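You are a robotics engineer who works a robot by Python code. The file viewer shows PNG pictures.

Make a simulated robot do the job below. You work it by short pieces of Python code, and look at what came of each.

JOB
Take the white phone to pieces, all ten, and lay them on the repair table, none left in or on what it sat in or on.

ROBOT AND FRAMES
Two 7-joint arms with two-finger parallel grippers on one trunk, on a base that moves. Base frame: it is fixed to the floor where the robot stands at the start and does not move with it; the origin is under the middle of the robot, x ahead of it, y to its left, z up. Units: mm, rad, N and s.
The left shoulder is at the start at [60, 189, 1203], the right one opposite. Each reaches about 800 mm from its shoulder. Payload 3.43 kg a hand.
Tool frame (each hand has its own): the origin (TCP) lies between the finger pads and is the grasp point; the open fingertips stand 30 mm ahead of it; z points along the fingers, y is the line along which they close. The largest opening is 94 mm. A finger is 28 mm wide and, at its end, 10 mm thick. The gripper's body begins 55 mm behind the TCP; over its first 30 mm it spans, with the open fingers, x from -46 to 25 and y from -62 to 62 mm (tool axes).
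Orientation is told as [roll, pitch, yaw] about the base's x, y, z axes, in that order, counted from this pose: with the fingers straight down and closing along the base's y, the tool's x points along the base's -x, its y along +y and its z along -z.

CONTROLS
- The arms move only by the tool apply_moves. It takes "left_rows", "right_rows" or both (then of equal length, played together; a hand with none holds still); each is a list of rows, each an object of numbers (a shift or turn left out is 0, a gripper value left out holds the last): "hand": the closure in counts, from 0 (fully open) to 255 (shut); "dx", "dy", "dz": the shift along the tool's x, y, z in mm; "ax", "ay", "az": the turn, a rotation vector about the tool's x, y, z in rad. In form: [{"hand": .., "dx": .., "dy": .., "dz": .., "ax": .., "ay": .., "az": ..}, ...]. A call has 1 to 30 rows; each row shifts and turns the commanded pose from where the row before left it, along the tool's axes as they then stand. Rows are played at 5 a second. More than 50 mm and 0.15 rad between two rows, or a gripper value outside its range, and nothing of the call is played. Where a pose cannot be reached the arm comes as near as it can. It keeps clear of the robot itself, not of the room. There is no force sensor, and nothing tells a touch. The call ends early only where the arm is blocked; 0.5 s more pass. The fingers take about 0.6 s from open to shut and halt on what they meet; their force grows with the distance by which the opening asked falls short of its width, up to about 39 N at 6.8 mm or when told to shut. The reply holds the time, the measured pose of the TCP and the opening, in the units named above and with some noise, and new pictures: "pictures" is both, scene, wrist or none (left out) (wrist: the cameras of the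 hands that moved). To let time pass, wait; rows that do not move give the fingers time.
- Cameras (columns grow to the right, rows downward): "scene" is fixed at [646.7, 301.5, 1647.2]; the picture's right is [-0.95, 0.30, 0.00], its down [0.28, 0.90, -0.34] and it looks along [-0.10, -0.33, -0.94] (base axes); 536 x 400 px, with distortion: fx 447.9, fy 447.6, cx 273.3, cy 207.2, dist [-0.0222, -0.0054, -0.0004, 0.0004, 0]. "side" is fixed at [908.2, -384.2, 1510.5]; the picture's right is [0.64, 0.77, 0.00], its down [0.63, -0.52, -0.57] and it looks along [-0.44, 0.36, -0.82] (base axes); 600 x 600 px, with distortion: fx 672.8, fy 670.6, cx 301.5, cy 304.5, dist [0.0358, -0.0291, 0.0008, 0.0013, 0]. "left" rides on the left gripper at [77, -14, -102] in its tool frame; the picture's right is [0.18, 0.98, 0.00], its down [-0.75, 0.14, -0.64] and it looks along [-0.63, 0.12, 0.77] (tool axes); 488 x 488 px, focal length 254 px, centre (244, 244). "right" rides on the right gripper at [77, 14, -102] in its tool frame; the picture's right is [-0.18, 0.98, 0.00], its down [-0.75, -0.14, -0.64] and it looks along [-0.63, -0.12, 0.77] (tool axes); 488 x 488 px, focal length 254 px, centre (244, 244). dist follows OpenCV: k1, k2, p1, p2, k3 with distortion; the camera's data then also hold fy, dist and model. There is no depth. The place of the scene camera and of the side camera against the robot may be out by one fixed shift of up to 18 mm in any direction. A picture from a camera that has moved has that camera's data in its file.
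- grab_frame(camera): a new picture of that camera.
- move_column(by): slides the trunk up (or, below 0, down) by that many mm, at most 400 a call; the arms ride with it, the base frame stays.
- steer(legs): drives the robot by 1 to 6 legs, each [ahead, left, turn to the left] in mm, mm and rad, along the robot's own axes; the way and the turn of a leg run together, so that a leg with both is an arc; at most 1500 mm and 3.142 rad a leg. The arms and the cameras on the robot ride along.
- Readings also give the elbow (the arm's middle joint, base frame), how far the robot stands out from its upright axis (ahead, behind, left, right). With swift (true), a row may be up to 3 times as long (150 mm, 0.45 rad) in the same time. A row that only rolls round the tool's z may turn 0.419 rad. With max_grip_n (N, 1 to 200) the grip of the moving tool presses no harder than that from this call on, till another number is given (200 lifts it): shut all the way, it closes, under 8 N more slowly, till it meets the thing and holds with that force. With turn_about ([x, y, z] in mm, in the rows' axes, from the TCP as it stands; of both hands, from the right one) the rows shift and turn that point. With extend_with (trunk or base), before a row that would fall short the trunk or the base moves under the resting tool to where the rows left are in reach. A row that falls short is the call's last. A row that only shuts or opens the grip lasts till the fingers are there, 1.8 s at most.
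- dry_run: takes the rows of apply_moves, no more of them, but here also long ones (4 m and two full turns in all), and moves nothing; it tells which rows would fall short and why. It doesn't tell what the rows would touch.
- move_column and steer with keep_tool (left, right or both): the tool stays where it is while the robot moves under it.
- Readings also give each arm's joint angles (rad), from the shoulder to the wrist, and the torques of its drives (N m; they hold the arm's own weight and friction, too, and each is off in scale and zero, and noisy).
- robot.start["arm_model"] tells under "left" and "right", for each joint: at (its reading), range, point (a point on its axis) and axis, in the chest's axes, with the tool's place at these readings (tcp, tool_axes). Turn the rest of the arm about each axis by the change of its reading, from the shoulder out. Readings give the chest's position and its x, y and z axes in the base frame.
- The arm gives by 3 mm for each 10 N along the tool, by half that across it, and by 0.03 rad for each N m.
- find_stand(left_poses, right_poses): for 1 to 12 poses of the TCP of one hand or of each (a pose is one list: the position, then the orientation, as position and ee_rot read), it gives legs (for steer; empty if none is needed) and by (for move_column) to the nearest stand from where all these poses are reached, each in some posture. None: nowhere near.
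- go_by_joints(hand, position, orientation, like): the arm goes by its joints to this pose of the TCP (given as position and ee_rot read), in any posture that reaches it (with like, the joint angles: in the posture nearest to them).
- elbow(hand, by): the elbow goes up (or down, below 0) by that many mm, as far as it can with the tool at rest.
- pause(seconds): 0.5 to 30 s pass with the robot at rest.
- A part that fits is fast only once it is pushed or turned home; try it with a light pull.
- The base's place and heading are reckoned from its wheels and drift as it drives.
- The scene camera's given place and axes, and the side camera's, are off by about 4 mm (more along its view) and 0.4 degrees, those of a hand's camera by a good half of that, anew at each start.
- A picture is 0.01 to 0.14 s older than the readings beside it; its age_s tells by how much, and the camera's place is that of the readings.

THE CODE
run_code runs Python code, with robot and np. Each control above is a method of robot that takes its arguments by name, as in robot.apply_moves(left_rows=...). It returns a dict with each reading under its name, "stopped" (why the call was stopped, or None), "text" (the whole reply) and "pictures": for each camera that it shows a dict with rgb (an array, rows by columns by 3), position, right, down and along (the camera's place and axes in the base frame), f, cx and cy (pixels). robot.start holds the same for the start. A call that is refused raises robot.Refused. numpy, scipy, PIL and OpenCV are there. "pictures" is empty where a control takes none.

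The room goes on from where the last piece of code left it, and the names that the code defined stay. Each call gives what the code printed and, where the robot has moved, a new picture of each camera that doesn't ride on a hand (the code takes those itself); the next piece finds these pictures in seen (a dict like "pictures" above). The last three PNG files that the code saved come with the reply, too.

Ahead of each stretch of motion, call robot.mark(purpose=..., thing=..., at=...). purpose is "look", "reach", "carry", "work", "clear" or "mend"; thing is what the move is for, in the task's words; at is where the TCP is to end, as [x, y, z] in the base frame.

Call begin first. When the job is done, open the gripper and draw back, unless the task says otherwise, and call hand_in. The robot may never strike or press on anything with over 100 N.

Request:
begin()

```text
The code runs in /workdir/runs/start0.
clock: 0.0
left_position: [467.9, 102.4, 1016.7]
left_ee_rot: [0.001, 0.003, 0.0]
left_finger_gap: 94.0
left_joint angles: [-0.209, 0.583, 0.23, 1.696, 0.0, 0.632, 0.209]
left_joint torques: [0.11, -14.11, -9.15, -3.07, -0.05, -0.08, -0.03]
left_elbow: [280.6, 142.6, 1419.9]
right_position: [304.5, -171.1, 981.6]
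right_ee_rot: [0.0, 0.002, -0.001]
right_finger_gap: 94.0
right_joint angles: [-0.072, 0.237, 0.511, 2.246, 0.0, 0.145, 0.072]
right_joint torques: [0.48, -8.14, -5.6, -2.02, -0.03, -0.05, -0.03]
right_elbow: [231.0, -177.8, 1449.1]
trunk travel left (down, up): [-775.0, 215.0]
robot x, y, heading: [-0.3, -1.1, -0.002]
stands out: [516.0, 230.0, 266.0, 259.0]
chest position: [2.1, 1.1, 1202.0]
chest axes: [[1.0, 0.0, -0.0016], [0.0, 1.0, 0.0002], [0.0016, -0.0002, 1.0]]
at 0 s; pictures: scene, side
```

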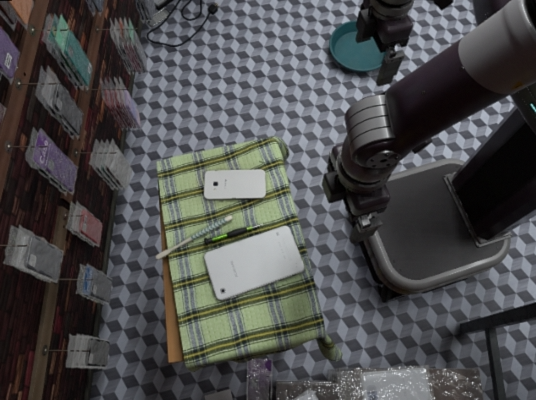

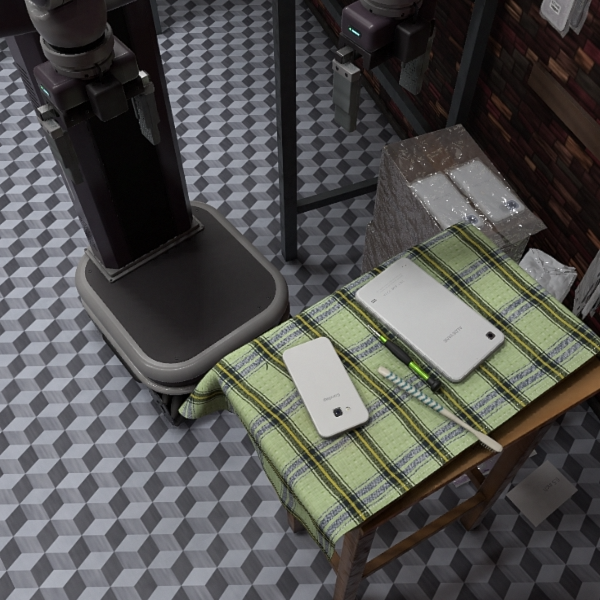

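```python
import cv2, json
from PIL import Image
print(robot.start.keys())
for k,v in robot.start.items():
    if k not in('pictures','text'): print(k, v)
for k,v in robot.start['pictures'].items():
    print(k,{a:b for a,b in v.items() if a!='rgb'})
def save(img,name,box=None,s=1):
    im=Image.fromarray(img)
    if box: im=im.crop(box)
    if s!=1: im=im.resize((int(im.width*s),int(im.height*s)),Image.BICUBIC)
    im.save(name)
P=robot.start['pictures']
save(P['scene']['rgb'],'a.png',(140,120,360,380),4)
save(P['side']['rgb'],'b.png',(190,210,600,580),2.8)
print([m for m in dir(robot) if not m.startswith('_')])
```

```text
dict_keys(['stopped', 'text', 'clock', 'left_position', 'left_ee_rot', 'left_finger_gap', 'left_joint angles', 'left_joint torques', 'left_elbow', 'right_position', 'right_ee_rot', 'right_finger_gap', 'right_joint angles', 'right_joint torques', 'right_elbow', 'trunk travel left (down, up)', 'robot x, y, heading', 'stands out', 'chest position', 'chest axes', 'pictures', 'arm_model'])
stopped None
clock 0.0
left_position [467.9, 102.4, 1016.7]
left_ee_rot [0.001, 0.003, 0.0]
left_finger_gap 94.0
left_joint angles [-0.209, 0.583, 0.23, 1.696, 0.0, 0.632, 0.209]
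left_joint torques [0.11, -14.11, -9.15, -3.07, -0.05, -0.08, -0.03]
left_elbow [280.6, 142.6, 1419.9]
right_position [304.5, -171.1, 981.6]
right_ee_rot [0.0, 0.002, -0.001]
right_finger_gap 94.0
right_joint angles [-0.072, 0.237, 0.511, 2.246, 0.0, 0.145, 0.072]
right_joint torques [0.48, -8.14, -5.6, -2.02, -0.03, -0.05, -0.03]
right_elbow [231.0, -177.8, 1449.1]
trunk travel left (down, up) [-775.0, 215.0]
robot x, y, heading [-0.3, -1.1, -0.002]
stands out [516.0, 230.0, 266.0, 259.0]
chest position [2.1, 1.1, 1202.0]
chest axes [[1.0, 0.0, -0.0016], [0.0, 1.0, 0.0002], [0.0016, -0.0002, 1.0]]
arm_model {'left': {'at': [-0.20909, 0.58242, 0.23038, 1.69576, -0.00017, 0.63251, 0.20926], 'range': [[-2.25147, 2.25147], [-0.31416, 2.70526], [-0.45379, 1.65806], [0.03491, 2.56563], [-2.86234, 2.86234], [-2.00713, 0.95993], [-3.00197, 3.00197]], 'point': [[58.3, 189.1, -99.5], [58.1, 189.1, 0.5], [143.3, 171.0, 133.2], [279.3, 142.1, 217.4], [356.8, 125.7, 168.2], [463.5, 103.0, 20.1], [463.7, 103.0, -49.9]], 'axis': [[-0.0016, 0.0002, 1.0], [0.2076, 0.9782, 0.0001], [0.2076, 0.9782, 0.0001], [0.2076, 0.9782, 0.0001], [-0.5801, 0.123, 0.8052], [0.2078, 0.9782, 0.0003], [-0.0022, 0.0002, 1.0]], 'slides': [False, False, False, False, False, False, False], 'tcp': [464.0, 103.0, -184.9], 'tool_axes': [[-1.0, 0.0001, -0.0022], [0.0001, 1.0, -0.0002], [0.0022, -0.0002, -1.0]]}, 'right': {'at': [-0.07191, 0.23649, 0.51225, 2.24711, -0.00052, 0.14504, 0.07226], 'range': [[-2.25147, 2.25147], [-0.31416, 2.70526], [-0.45379, 1.65806], [0.03491, 2.56563], [-2.86234, 2.86234], [-2.00713, 0.95993], [-3.00197, 3.00197]], 'point': [[58.3, -188.6, -99.5], [58.1, -188.6, 0.5], [95.0, -185.9, 154.9], [228.0, -176.3, 247.8], [274.9, -172.9, 167.3], [301.8, -171.0, -14.6], [302.0, -171.1, -84.6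]], 'axis': [[0.0016, -0.0002, -1.0], [-0.0718, 0.9974, -0.0003], [-0.0718, 0.9974, -0.0003], [-0.0718, 0.9974, -0.0003], [0.1464, 0.0102, -0.9892], [-0.0723, 0.9974, -0.0004], [0.0022, -0.0002, -1.0]], 'slides': [False, False, False, False, False, False, False], 'tcp': [302.2, -171.1, -219.6], 'tool_axes': [[-1.0, -0.0001, -0.0022], [-0.0001, 1.0, -0.0002], [0.0022, -0.0002, -1.0]]}}
scene {'position': array([ 646.7,  301.5, 1647.2]), 'right': array([-0.9546,  0.2978,  0.    ]), 'down': array([ 0.2796,  0.8963, -0.3442]), 'along': array([-0.1025, -0.3286, -0.9389]), 'f': 447.9, 'cx': 273.3, 'cy': 207.2, 'fy': 447.6, 'dist': array([-0.0222, -0.0054, -0.0004,  0.0004,  0.    ]), 'model': 'radial', 'age_s': 0.079}
right {'position': array([ 229.5, -156.6, 1083.8]), 'right': array([ 0.1838,  0.9829, -0.0015]), 'down': array([ 0.7548, -0.1402,  0.6408]), 'along': array([ 0.6296, -0.1189, -0.7677]), 'f': 254.1, 'cx': 244.0, 'cy': 244.0, 'age_s': 0.041}
left {'position': array([ 390.5,   87.8, 1117.2]), 'right': array([-1.835e-01,  9.830e-01, -5.000e-04]), 'down': array([0.7544, 0.1412, 0.641 ]), 'along': array([ 0.6302,  0.1172, -0.7676]), 'f': 254.1, 'cx': 244.0, 'cy': 244.0, 'age_s': 0.055}
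side {'position': array([ 908.2, -384.2, 1510.5]), 'right': array([0.638, 0.77 , 0.   ]), 'down': array([ 0.6336, -0.5249, -0.5683]), 'along': array([-0.4376,  0.3626, -0.8228]), 'f': 672.8, 'cx': 301.5, 'cy': 304.5, 'fy': 670.6, 'dist': array([ 0.0358, -0.0291,  0.0008,  0.0013,  0.    ]), 'model': 'radial', 'age_s': 0.075}
['Refused', 'start']
at 0 s; pictures: a.png, b.png
```

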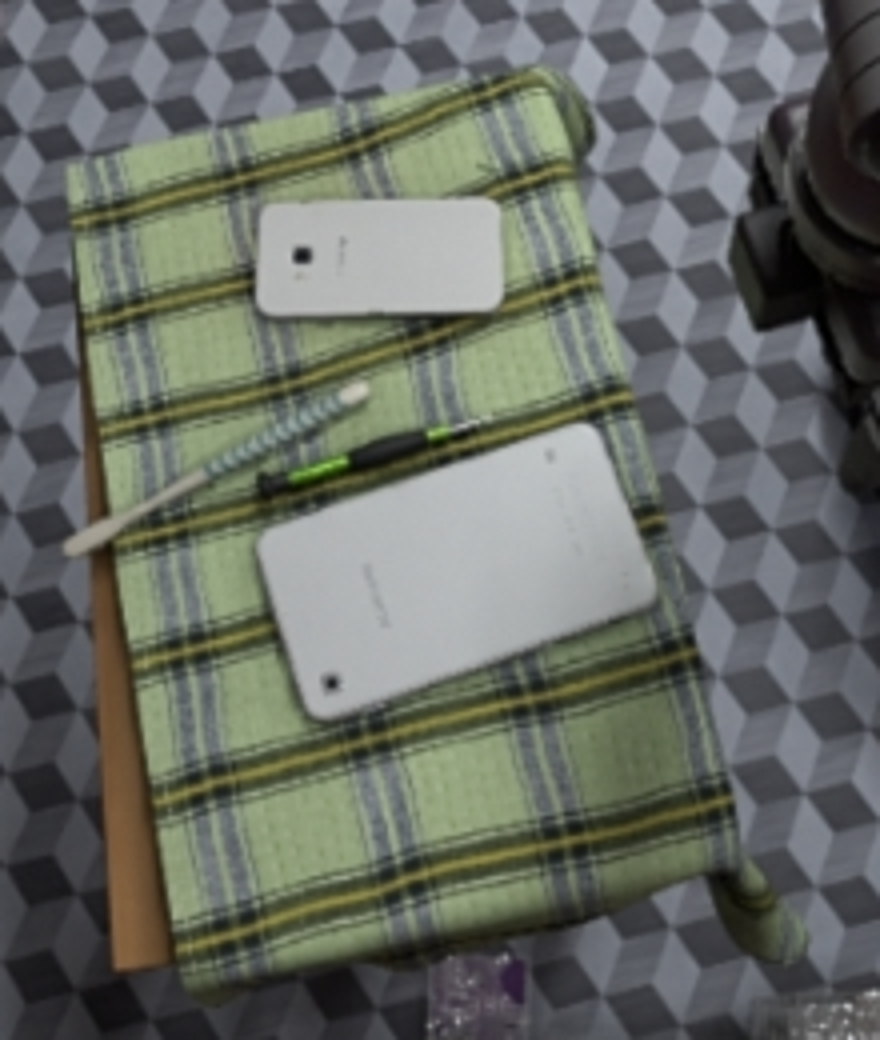

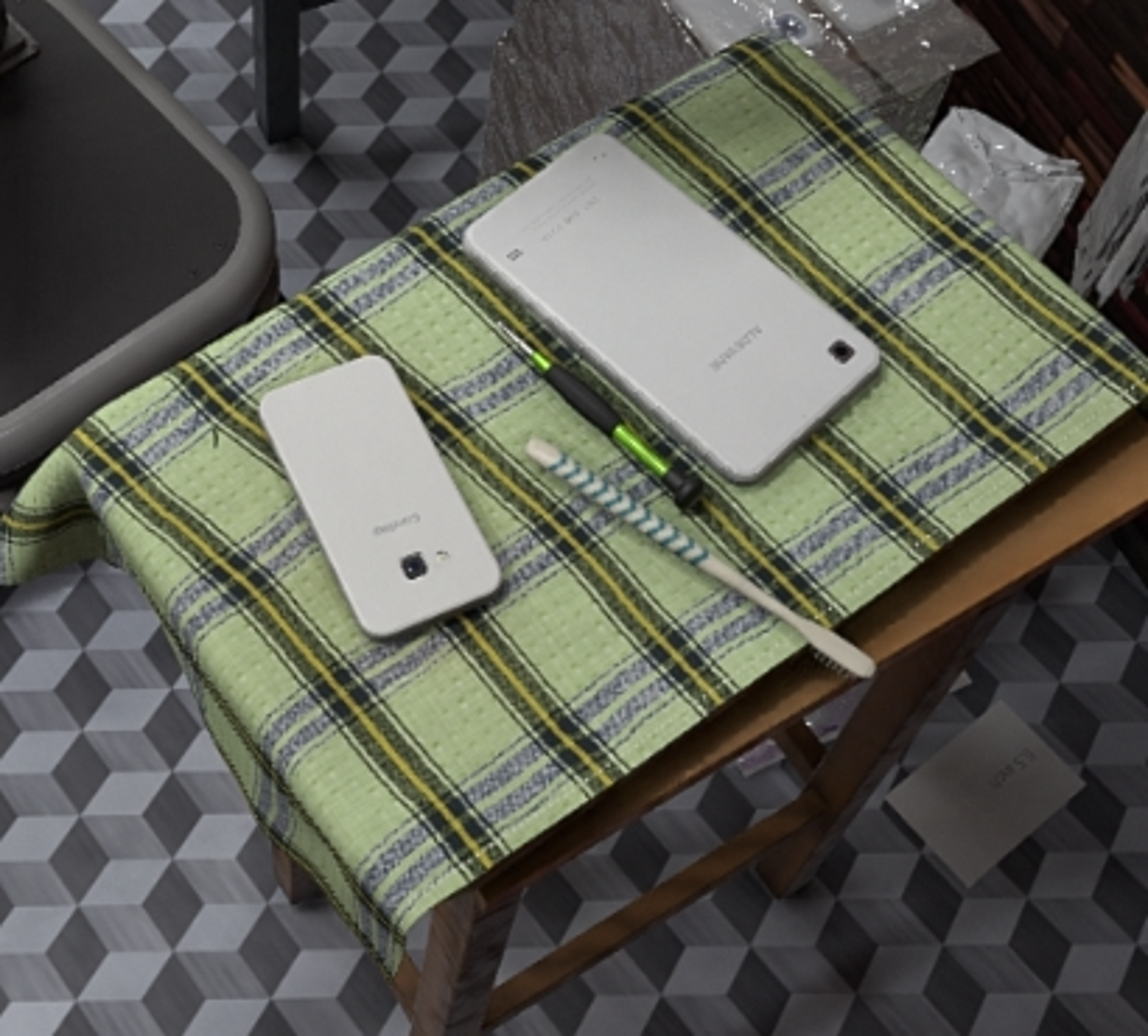

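```python
save(P['left']['rgb'],'a.png',None,2)
save(P['right']['rgb'],'b.png',None,2)
def ray(c,u,v):
    if 'dist' in c:
        K=np.array([[c['f'],0,c['cx']],[0,c.get('fy',c['f']),c['cy']],[0,0,1]])
        x,y=cv2.undistortPoints(np.array([[[u,v]]],float),K,np.array(c['dist']))[0,0]
    else: x,y=(u-c['cx'])/c['f'],(v-c['cy'])/c['f']
    d=np.array(c['along'])+x*np.array(c['right'])+y*np.array(c['down'])
    return np.array(c['position'],float),d/np.linalg.norm(d)
def proj(c,p):
    p=np.atleast_2d(np.array(p,float))-c['position']
    q=np.stack([p@c['right'],p@c['down'],p@c['along']],1)
    K=np.array([[c['f'],0,c['cx']],[0,c.get('fy',c['f']),c['cy']],[0,0,1]])
    o=cv2.projectPoints(q,np.zeros(3),np.zeros(3),K,np.array(c.get('dist',np.zeros(5)),float))[0][:,0]
    return o
def onz(c,u,v,z):
    o,d=ray(c,u,v); return o+d*(z-o[2])/d[2]
def tri(obs):
    A=np.zeros((3,3));b=np.zeros(3);rs=[]
    for c,u,v in obs:
        o,d=ray(c,u,v);M=np.eye(3)-np.outer(d,d);A+=M;b+=M@o;rs.append((o,M))
    p=np.linalg.solve(A,b)
    return p.round(1),[round(float(np.linalg.norm(M@(p-o))),1) for o,M in rs]
sc=lambda u,v:(P['scene'],140+(u+.5)/4-.5,120+(v+.5)/4-.5)
sd=lambda u,v:(P['side'],190+(u+.5)/2.8-.5,210+(v+.5)/2.8-.5)
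print('cam',tri([sc(302,256),sd(414,567)]))
print('tabcam',tri([sc(332,684),sd(841,351)]))
print('tabspk',tri([sc(550,456),sd(515,254)]))
print('brush',tri([sc(67,550),sd(873,670)]),tri([sc(367,387),sd(529,443)]))
print('corner',tri([sc(500,198),sd(256,393)]),tri([sc(505,311),sd(383,348)]),tri([sc(256,318),sd(506,587)]),tri([sc(258,203),sd(366,642)]))
print('sd',tri([sc(260,488),sd(690,493)]),tri([sc(493,418),sd(499,323)]))
```

```text
cam (array([ 652.2, -111.4,  731.6]), [1.4, 1.4])
tabcam (array([698.1, 123.3, 733.5]), [1.4, 1.4])
tabspk (array([555.9,  40.9, 734.1]), [1.3, 1.3])
brush (array([814.5,  12.7, 726.1]), [0.5, 0.5]) (array([638.3, -26.7, 730.5]), [1.4, 1.4])
corner (array([ 537.4, -110.7,  735.8]), [1.4, 1.4]) (array([554.7, -46. , 732.2]), [0.9, 0.9]) (array([685.4, -84.6, 728.4]), [1.9, 1.9]) (array([ 666.6, -151. ,  730.7]), [2.5, 2.5])
sd (array([706.6,  11.5, 733.1]), [2.4, 2.4]) (array([578.3,   9.7, 727.8]), [1.1, 1.1])
at 0 s; pictures: a.png, b.png
```

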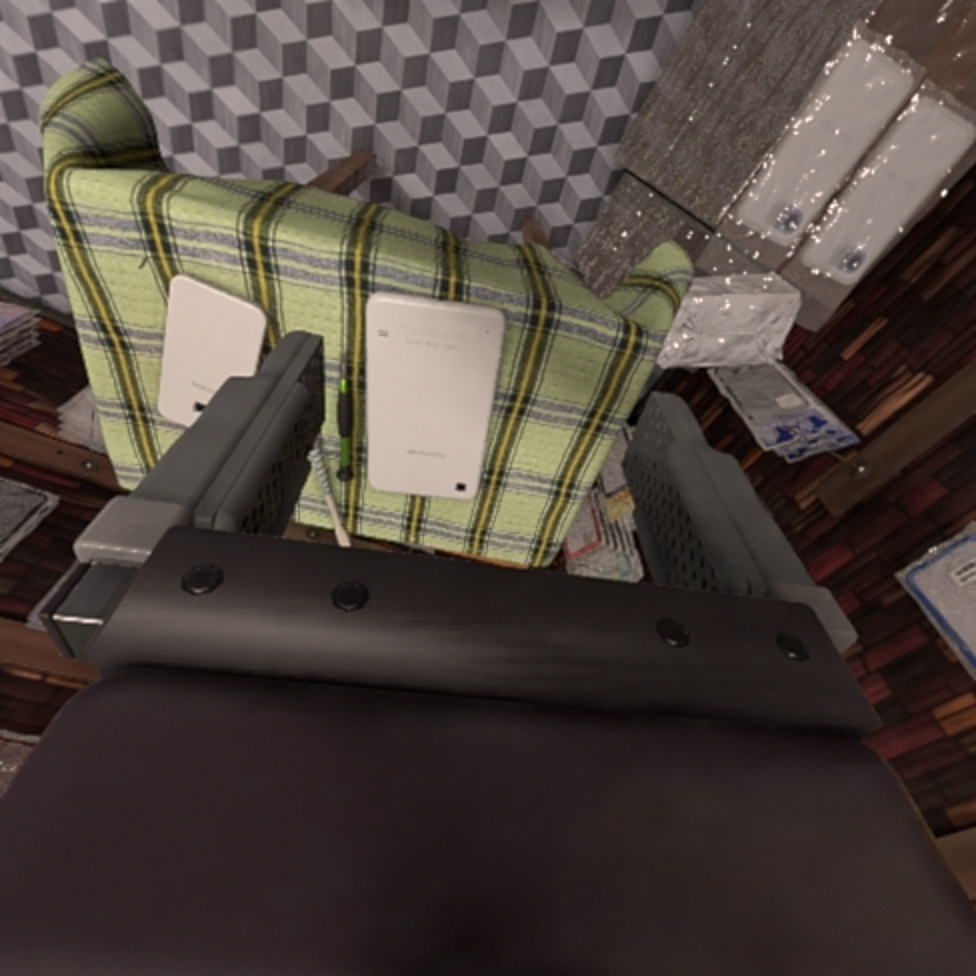

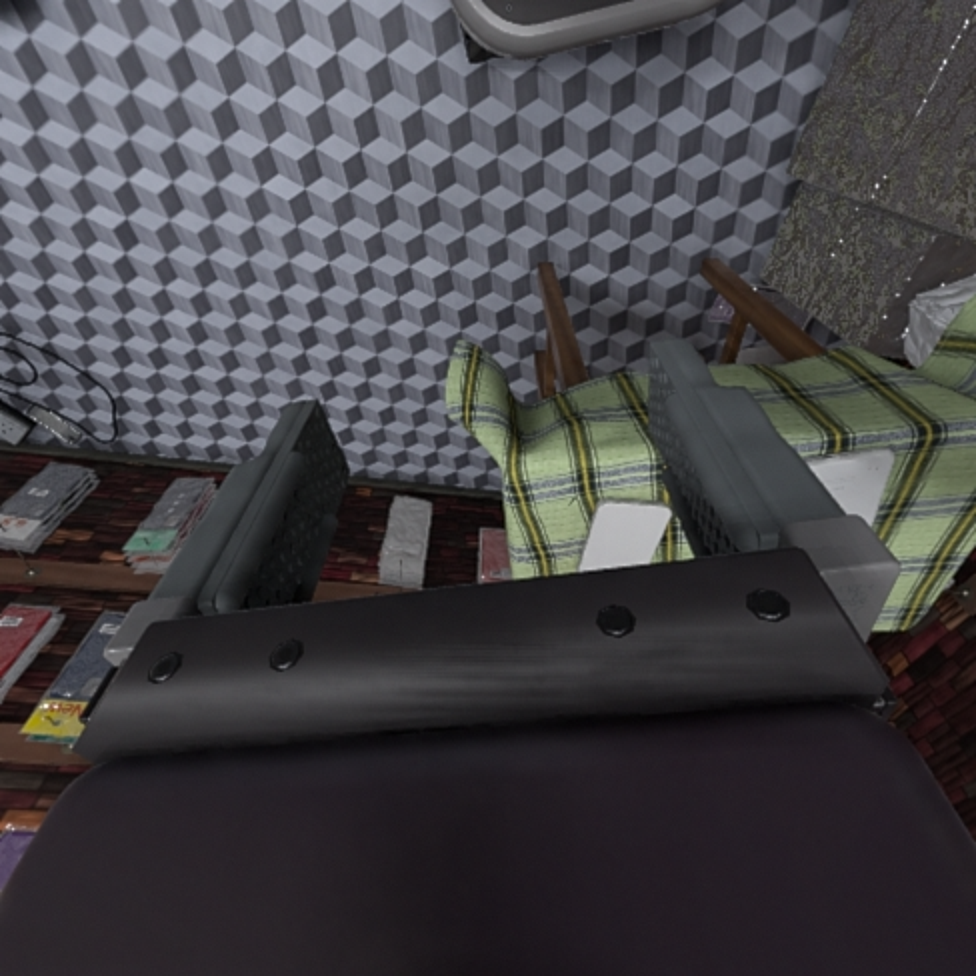

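```python
def grab(cam,n=6):
    ims=[];ps=[]
    for i in range(n):
        r=robot.grab_frame(camera=cam)
        c=r['pictures'][cam]; ims.append(c['rgb'].astype(float)); ps.append(c)
    c=dict(c); c['rgb']=np.clip(np.mean(ims,0),0,255).astype(np.uint8)
    for k in('position','right','down','along'): c[k]=np.mean([p[k] for p in ps],0)
    return c
G0={k:grab(k) for k in('scene','side','left','right')}
save(G0['scene']['rgb'],'a.png',(195,158,275,210),13)
save(G0['side']['rgb'],'b.png',(270,325,385,450),8)
save(G0['left']['rgb'],'c.png',(60,120,270,290),5)
L=lambda u,v:(P['left'],(u+.5)/2-.5,(v+.5)/2-.5)
print(onz(*L(461,487),733), onz(*L(383,333),733))
print(robot.grab_frame(camera='left')['text'])
```

```text
[709.01006675 119.55129343 733.        ] [564.91592652  35.94064486 733.        ]
taken
at 0 s; pictures: a.png, b.png, c.png
```

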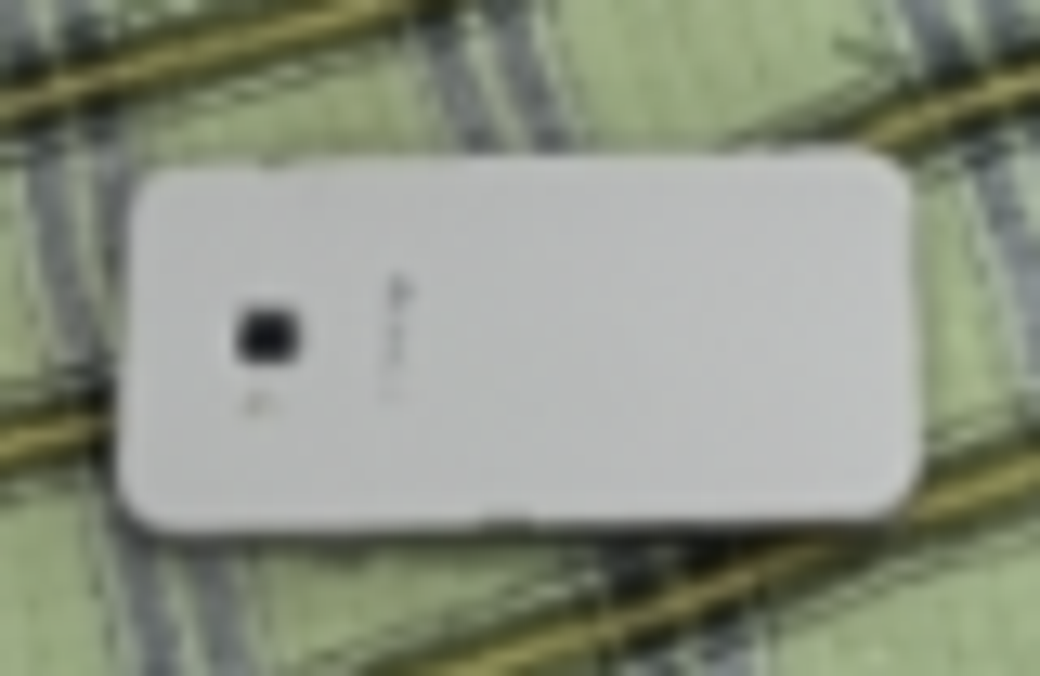

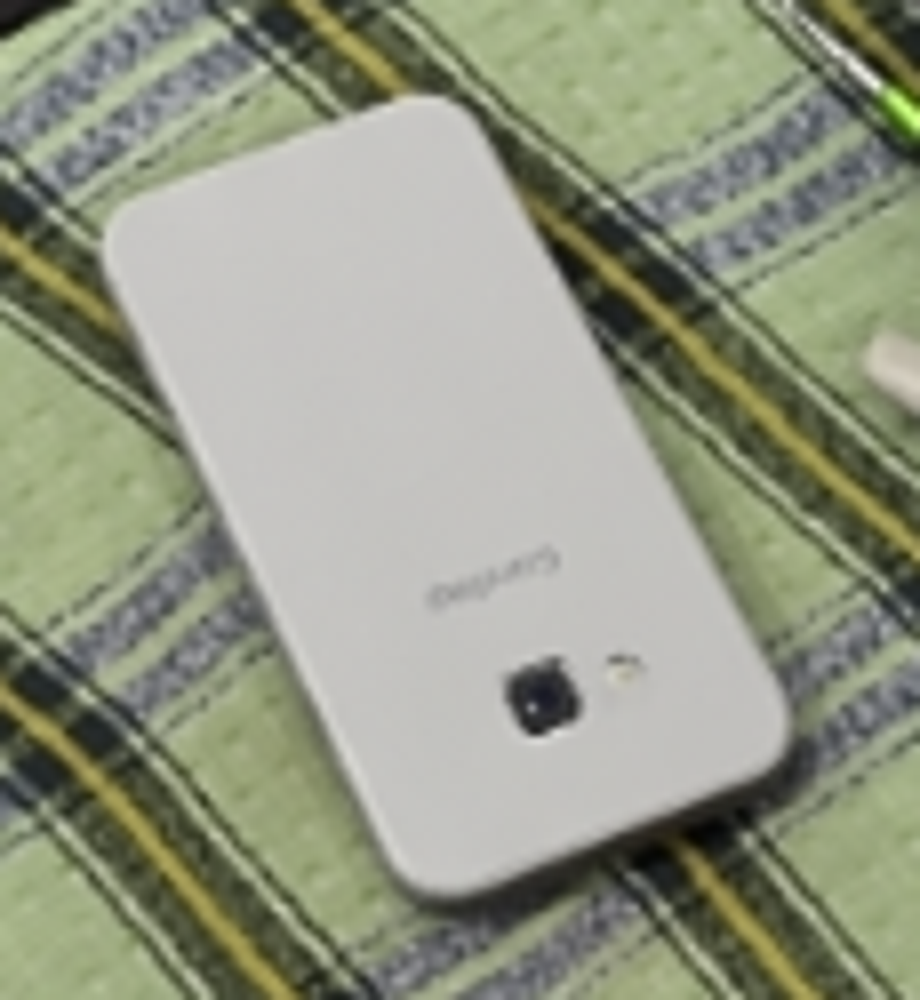

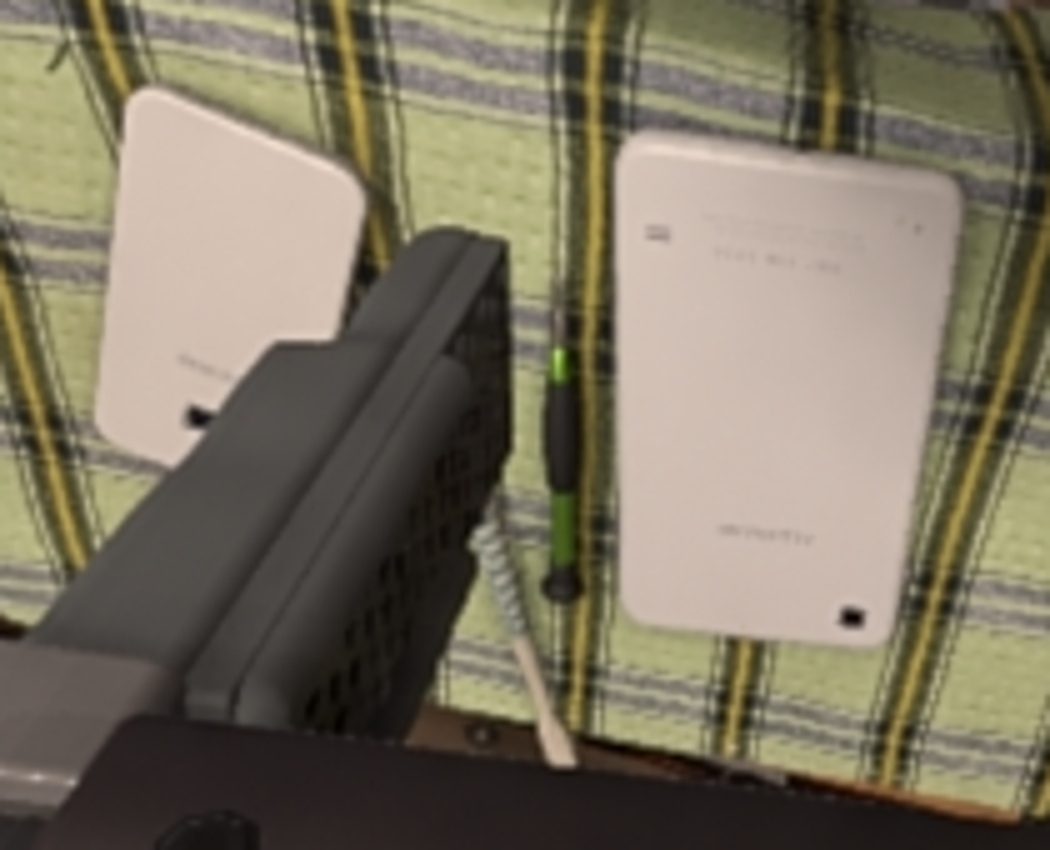

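```python
from scipy.spatial.transform import Rotation as Rot, Slerp
R0=np.diag([-1.,1,-1])
def Rm(rpy): return Rot.from_euler('xyz',rpy).as_matrix()@R0
def rpy_of(R): return Rot.from_matrix(R@R0).as_euler('xyz')
cmd={h:[np.array(robot.start[h+'_position'],float),Rm(robot.start[h+'_ee_rot'])] for h in('left','right')}
grip={'left':0,'right':0}
last=robot.start
def cnt(gap): return int(round(np.clip(255*(1-gap/94),0,255)))
def plan(h,wps,step=40,rstep=0.13):
    # wps: list of dict(p=,R=,g=,n=,step=)
    p,R=cmd[h]; g=grip[h]; rows=[]
    for w in wps:
        p1=np.array(w.get('p',p),float); R1=w.get('R',R); g1=w.get('g',g)
        rv=Rot.from_matrix(R.T@R1).as_rotvec()
        n=max(1,int(np.ceil(np.linalg.norm(p1-p)/w.get('step',step)-1e-6)),int(np.ceil(np.linalg.norm(rv)/w.get('rstep',rstep)-1e-6)),w.get('n',1))
        Rc=R
        for i in range(n):
            d=Rc.T@((p1-p)/n); a=rv/n
            row=dict(dx=float(d[0]),dy=float(d[1]),dz=float(d[2]),ax=float(a[0]),ay=float(a[1]),az=float(a[2]))
            if g1!=g: row['hand']=float(round(g+(g1-g)*(i+1)/n))
            rows.append(row); Rc=Rc@Rot.from_rotvec(a).as_matrix()
        p,R,g=p1,R1,g1
    return rows,p,R,g
def rep(r,hs):
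    for h in hs:
        print(h,'pos',r[h+'_position'],'rot',r[h+'_ee_rot'],'gap',r[h+'_finger_gap'],'| cmd',cmd[h][0].round(1),rpy_of(cmd[h][1]).round(3),grip[h],'| tq',r[h+'_joint torques'])
    print('t',r['clock'],'stopped',r['stopped'])
def go(h,wps,step=40,rstep=0.13,**kw):
    global last
    rows,p,R,g=plan(h,wps,step,rstep)
    for i in range(0,len(rows),30):
        r=robot.apply_moves(**{h+'_rows':rows[i:i+30]},**kw); last=r
        if r['stopped']: break
    if r['stopped']:
        cmd[h]=[np.array(r[h+'_position'],float),Rm(r[h+'_ee_rot'])]; print(r['text'])
    else: cmd[h]=[p,R]
    grip[h]=g
    rep(r,[h]); return r
def dry(h,wps,**k):
    rows=plan(h,wps,**k)[0]; print(len(rows),robot.dry_run(**{h+'_rows':rows})['text'])
w=[dict(p=[618,-102,808],R=Rm([0,0,-0.295]))]
dry('right',w)
```

```text
10 right hand would fall short: row 10 (row 10: joint 6 at its end (1 is at the shoulder); short by 7.0 mm and 0.0 rad; no clear posture reaches the last pose from here; it does with the base 100.0 mm ahead and 0.0 to the left; it does with the tool turned by [0.122, -0.227, 0.0] rad about the base axes; with extend_with the robot looks for a place from which the rows are in reach)
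at 0 s; pictures: scene, side
```

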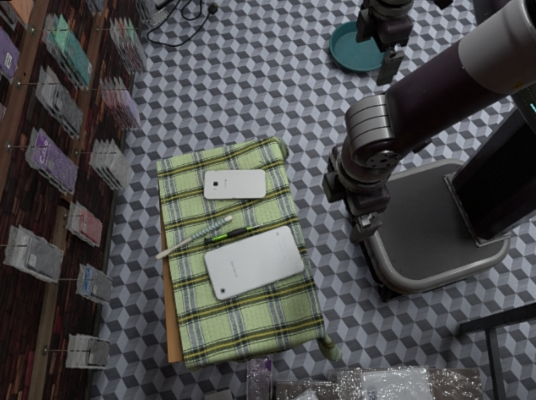

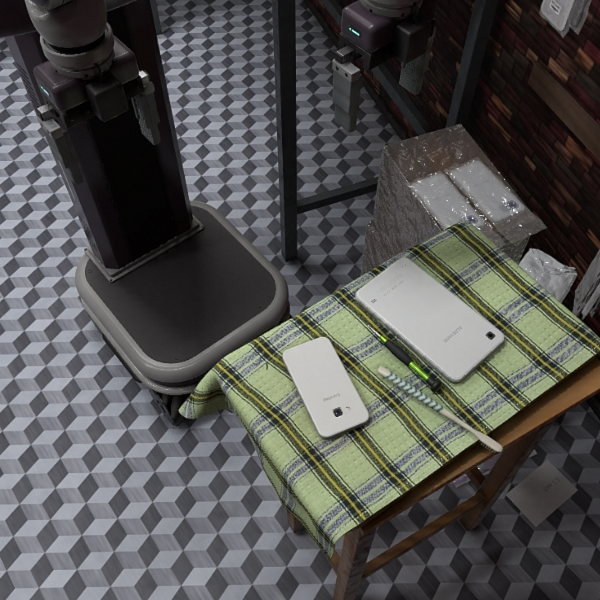

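```python
S=P['scene'];D=P['side']
for uv in [(287,285),(288,310),(245,350),(180,392),(83,270),(205,205)]:
    print(uv,onz(D,*uv,250).round(),onz(D,*uv,150).round())
for uv in [(385,290),(358,235),(505,260),(455,160)]:
    print(uv,onz(S,*uv,250).round(),onz(S,*uv,150).round())
print('table corners')
for uv in [(157,160),(280,140),(168,362),(185,368),(325,335),(300,250)]:
    print(uv,onz(S,*uv,724).round())
Rr=P['right']
for uv in [(272,132),(353,132)]: print('leg foot',onz(Rr,*uv,0).round())
for uv in [(228,10),(250,28),(350,3)]: print('base',onz(Rr,*uv,250).round(),onz(Rr,*uv,150).round())
AM=robot.start['arm_model']
def fk(h,q):
    m=AM[h]; T=np.eye(4)
    for i in range(7):
        a=np.array(m['axis'][i]);a=a/np.linalg.norm(a); p=np.array(m['point'][i])
        Ri=Rot.from_rotvec(a*(q[i]-m['at'][i])).as_matrix(); Ti=np.eye(4);Ti[:3,:3]=Ri;Ti[:3,3]=p-Ri@p; T=T@Ti
    return T[:3,:3]@np.array(m['tcp'])+T[:3,3], T[:3,:3]@np.array(m['tool_axes']).T
from scipy.optimize import least_squares
def ik(h,p,R,chest,q0=None):
    m=AM[h]; rg=np.array(m['range']); q0=np.array(m['at'] if q0 is None else q0)
    def f(q):
        pp,RR=fk(h,q); return np.r_[pp+chest-p,200*Rot.from_matrix(RR.T@R).as_rotvec(),0.3*(q-q0)]
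    s=least_squares(f,np.clip(q0,rg[:,0]+1e-3,rg[:,1]-1e-3),bounds=(rg[:,0],rg[:,1]))
    return s.x,np.linalg.norm(s.fun[:6])
for cz in (1202,1100,1000):
    print(cz,[ (x,round(ik('right',np.array([x,-100,755]),Rm([0,0,-.3]),np.array([2,1,cz]))[1])) for x in range(250,700,40)])
print(robot.find_stand(right_poses=[[618,-102,808,0,0,-.3],[700,-130,755,0,0,-.3],[760,-130,755,0,0,-.3]],left_poses=[[600,-80,755,0,0,-.3],[760,230,755,0,0,0]]))
```

```text
(287, 285) [174. 181. 250.] [116. 225. 150.]
(288, 310) [230. 138. 250.] [176. 179. 150.]
(245, 350) [252.  -0. 250.] [200.  30. 150.]
(180, 392) [ 247. -166.  250.] [ 195. -149.  150.]
(83, 270) [-167. -162.  250.] [-252. -144.  150.]
(205, 205) [-155.  179.  250.] [-240.  224.  150.]
(385, 290) [244. 179. 250.] [215. 170. 150.]
(358, 235) [260. -14. 250.] [232. -36. 150.]
(505, 260) [-161.  206.  250.] [-218.  199.  150.]
(455, 160) [-159. -166.  250.] [-217. -200.  150.]
table corners
(157, 160) [ 766. -211.  724.]
(280, 140) [ 481. -176.  724.]
(168, 362) [839. 225. 724.]
(185, 368) [810. 246. 724.]
(325, 335) [528. 268. 724.]
(300, 250) [521.  88. 724.]
leg foot [ 557. -104.    0.]
leg foot [617. 219.   0.]
base [ 182. -188.  250.] [ 176. -192.  150.]
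base [ 225. -142.  250.] [ 224. -140.  150.]
base [224. 100. 250.] [223. 131. 150.]
1202 [(250, 0), (290, 0), (330, 0), (370, 0), (410, 0), (450, 0), (490, 0), (530, 0), (570, 0), (610, 10), (650, 37), (690, 64)]
1100 [(250, 0), (290, 0), (330, 0), (370, 0), (410, 0), (450, 0), (490, 0), (530, 0), (570, 0), (610, 0), (650, 19), (690, 43)]
1000 [(250, 0), (290, 0), (330, 0), (370, 0), (410, 0), (450, 0), (490, 0), (530, 0), (570, 0), (610, 3), (650, 21), (690, 41)]
{'stopped': None, 'text': 'legs: [[225.0, 0.0, 0.0]]\nby: -200.0', 'legs': [[225.0, 0.0, 0.0]], 'by': -200.0, 'pictures': {}}
at 0 s; pictures: scene, side
```

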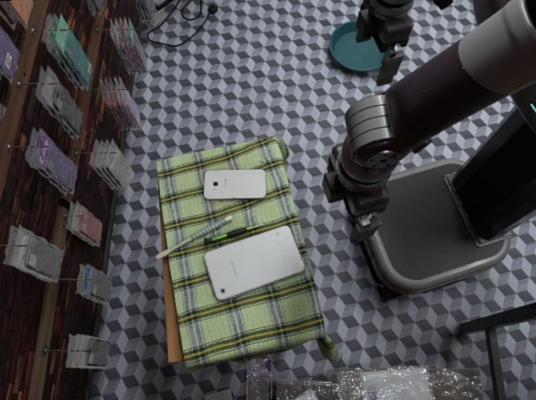

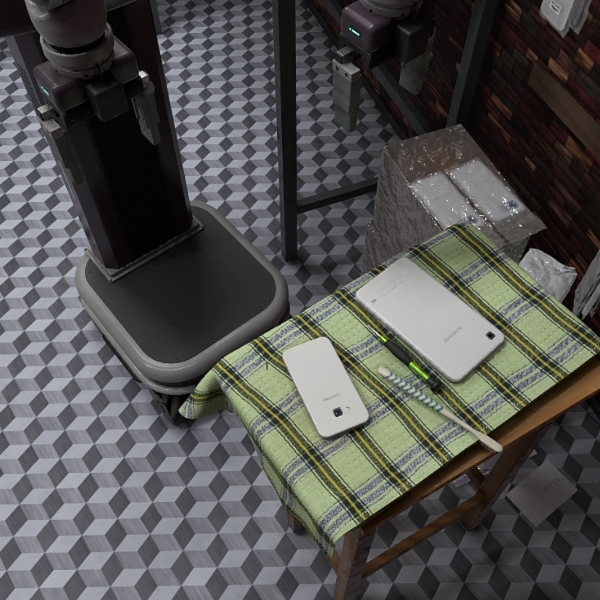

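```python
robot.mark(purpose='reach',thing='white phone back cover',at=[618,-102,808])
r=robot.steer(legs=[[200,0,0]],keep_tool='left'); last=r
print(r['text'])
for h in cmd: cmd[h]=[np.array(r[h+'_position'],float),Rm(r[h+'_ee_rot'])]
w=[dict(p=[618,-102,808],R=Rm([0,0,-0.295]))]
dry('right',w)
```

```text
clock: 4.5
left_position: [464.6, 102.6, 1016.1]
left_ee_rot: [-0.001, 0.003, 0.003]
left_finger_gap: 94.0
left_joint angles: [-0.396, 0.098, 0.457, 2.36, 0.0, 0.227, 0.396]
left_joint torques: [0.38, -6.85, -6.71, -1.57, 0.05, -0.07, -0.07]
left_elbow: [377.1, 139.0, 1475.9]
right_position: [502.7, -171.4, 982.0]
right_ee_rot: [-0.001, 0.001, 0.004]
right_finger_gap: 94.0
right_joint angles: [-0.072, 0.237, 0.511, 2.244, 0.002, 0.148, 0.07]
right_joint torques: [0.57, -7.74, -5.69, -2.29, -0.02, 0.01, -0.05]
right_elbow: [426.8, -176.3, 1447.0]
trunk travel left (down, up): [-775.0, 215.0]
robot x, y, heading: [197.7, 1.7, 0.005]
stands out: [351.0, 230.0, 274.0, 259.0]
chest position: [199.1, -0.8, 1203.2]
chest axes: [[1.0, 0.0031, -0.0008], [-0.0031, 1.0, 0.0002], [0.0008, -0.0002, 1.0]]
6 every row is in reach
at 4 s; pictures: scene, side
```

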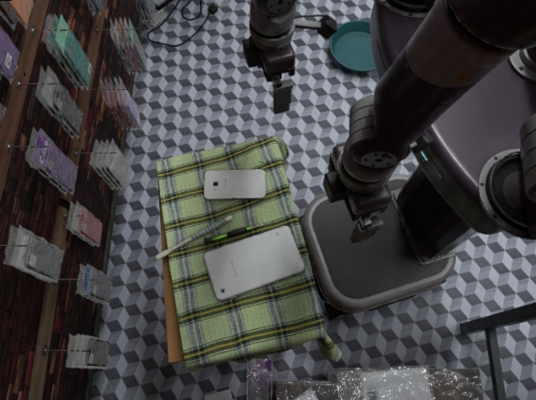

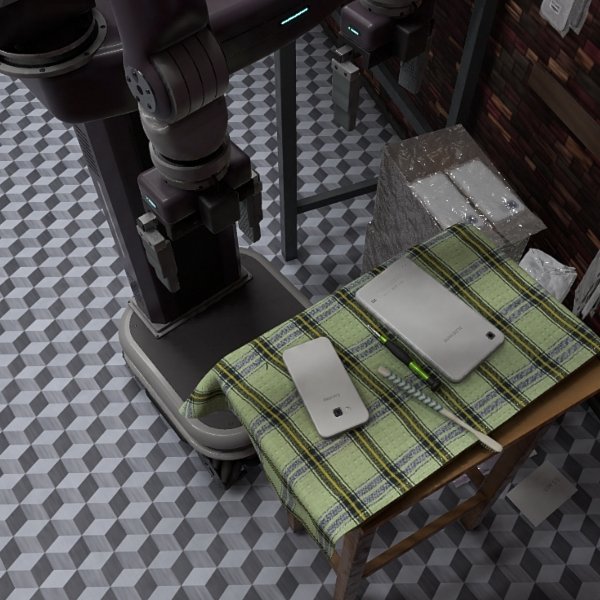

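```python
G1={k:grab(k) for k in('left','right')}
r=go('right',w)
A=grab('right',10)
save(A['rgb'],'a.png',None,2)
save(A['rgb'],'b.png',(150,60,380,290),4.5)
save(G1['right']['rgb'],'c.png',(120,60,420,300),3.5)
```

```text
right pos [618.9, -101.6, 809.2] rot [0.004, 0.001, -0.297] gap 94.0 | cmd [ 618. -102.  808.] [ 0.     0.    -0.295] 0 | tq [0.35, -14.03, -6.65, -1.93, -0.09, 0.02, -0.01]
t 6.9 stopped None
at 7 s; pictures: scene, side, a.png, b.png, c.png
```

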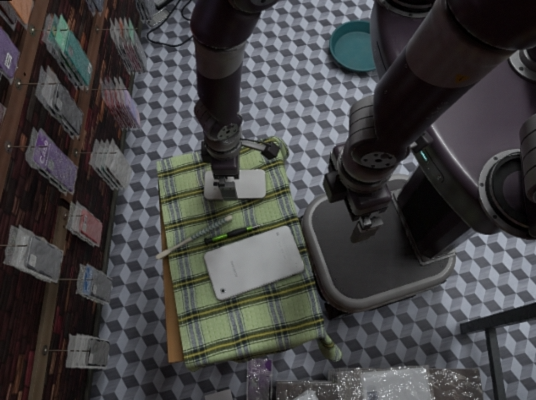

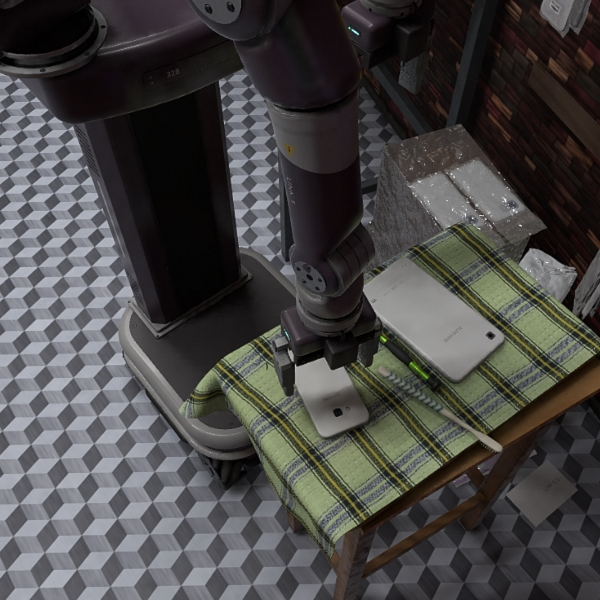

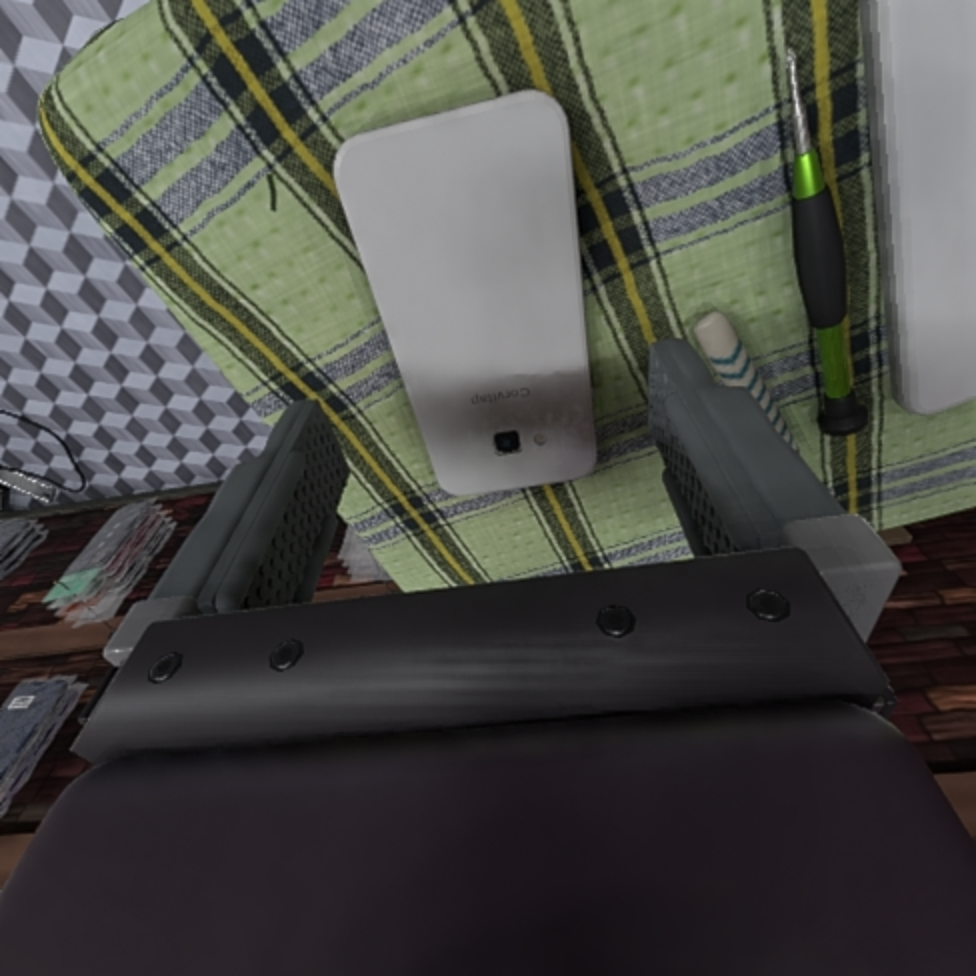

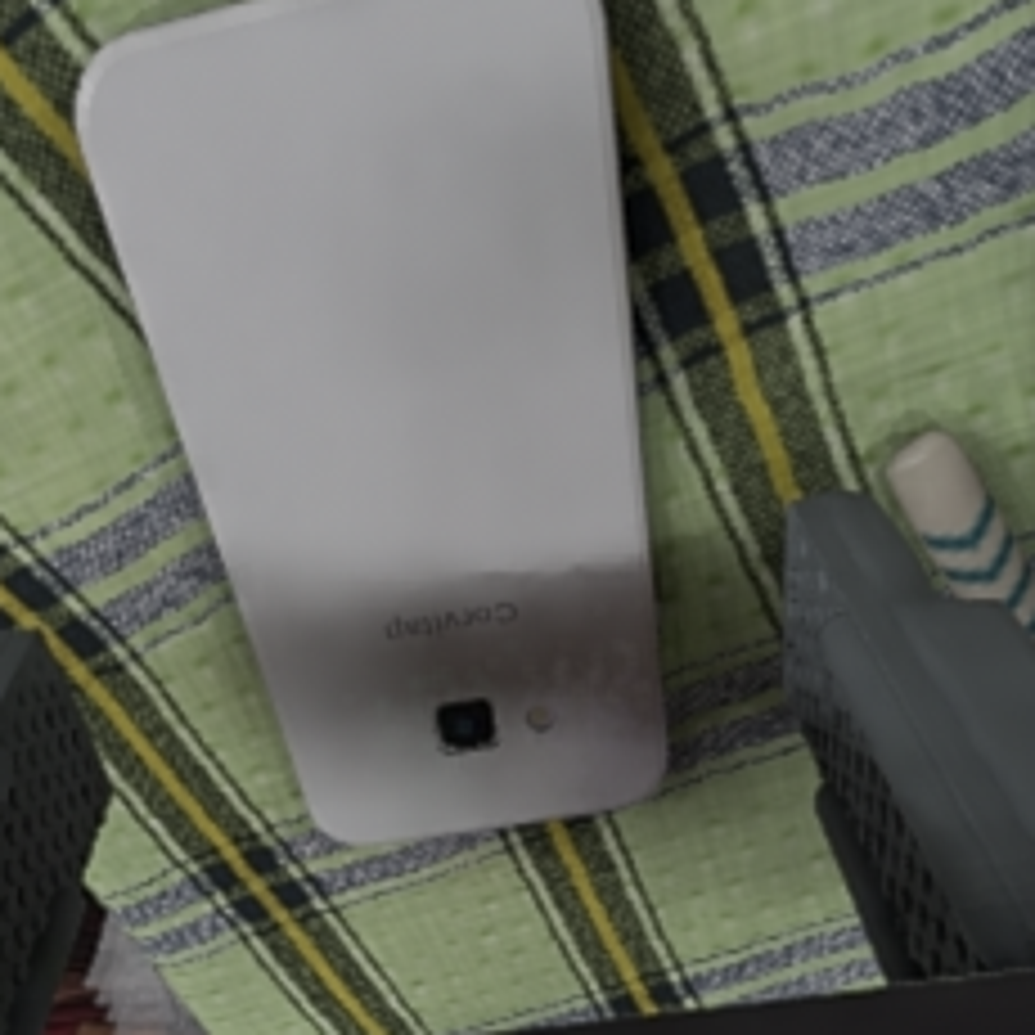

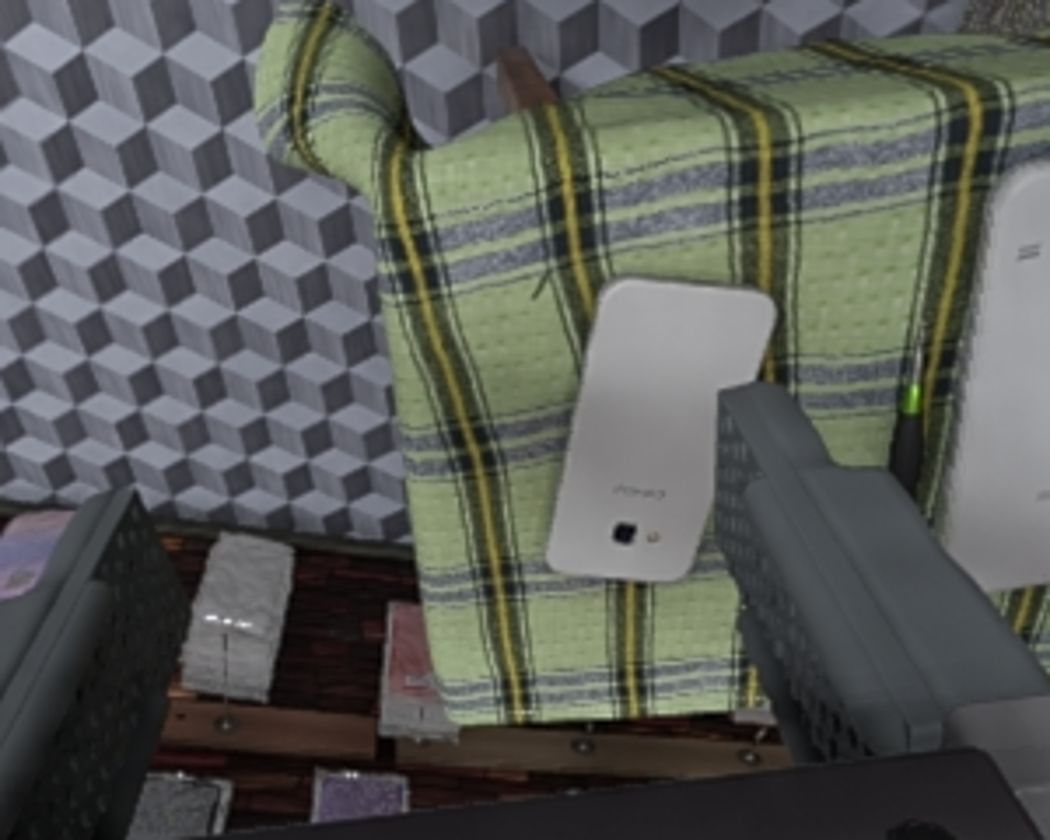

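```python
def ortho(c,z,x0,x1,y0,y1,s=3,R2=None,o=(0,0)):
    # picture: up = +x, left = +y (in frame R2,o)
    xs=x1-(np.arange(int((x1-x0)*s))+.5)/s; ys=y1-(np.arange(int((y1-y0)*s))+.5)/s
    X,Y=np.meshgrid(xs,ys,indexing='ij')
    if R2 is not None:
        X,Y=o[0]+np.cos(R2)*X-np.sin(R2)*Y,o[1]+np.sin(R2)*X+np.cos(R2)*Y
    p=np.stack([X,Y,np.full_like(X,z)],-1)-c['position']
    a=p@c['along']; x=p@c['right']/a; y=p@c['down']/a
    if 'dist' in c:
        k1,k2,p1,p2,k3=c['dist']; r2=x*x+y*y; f=1+k1*r2+k2*r2*r2
        x,y=x*f+2*p1*x*y+p2*(r2+2*x*x),y*f+p1*(r2+2*y*y)+2*p2*x*y
    u=c['f']*x+c['cx']; v=c.get('fy',c['f'])*y+c['cy']
    return cv2.remap(c['rgb'],u.astype(np.float32),v.astype(np.float32),cv2.INTER_CUBIC)
box=(470,830,-240,100)
ims=[ortho(c,724,*box,s=1.6) for c in (G0['scene'],G0['side'],G1['left'],G1['right'],A,G0['left'])]
save(np.vstack([np.hstack(ims[:3]),np.hstack(ims[3:])]),'a.png')
```

```text
at 7 s; pictures: a.png
```

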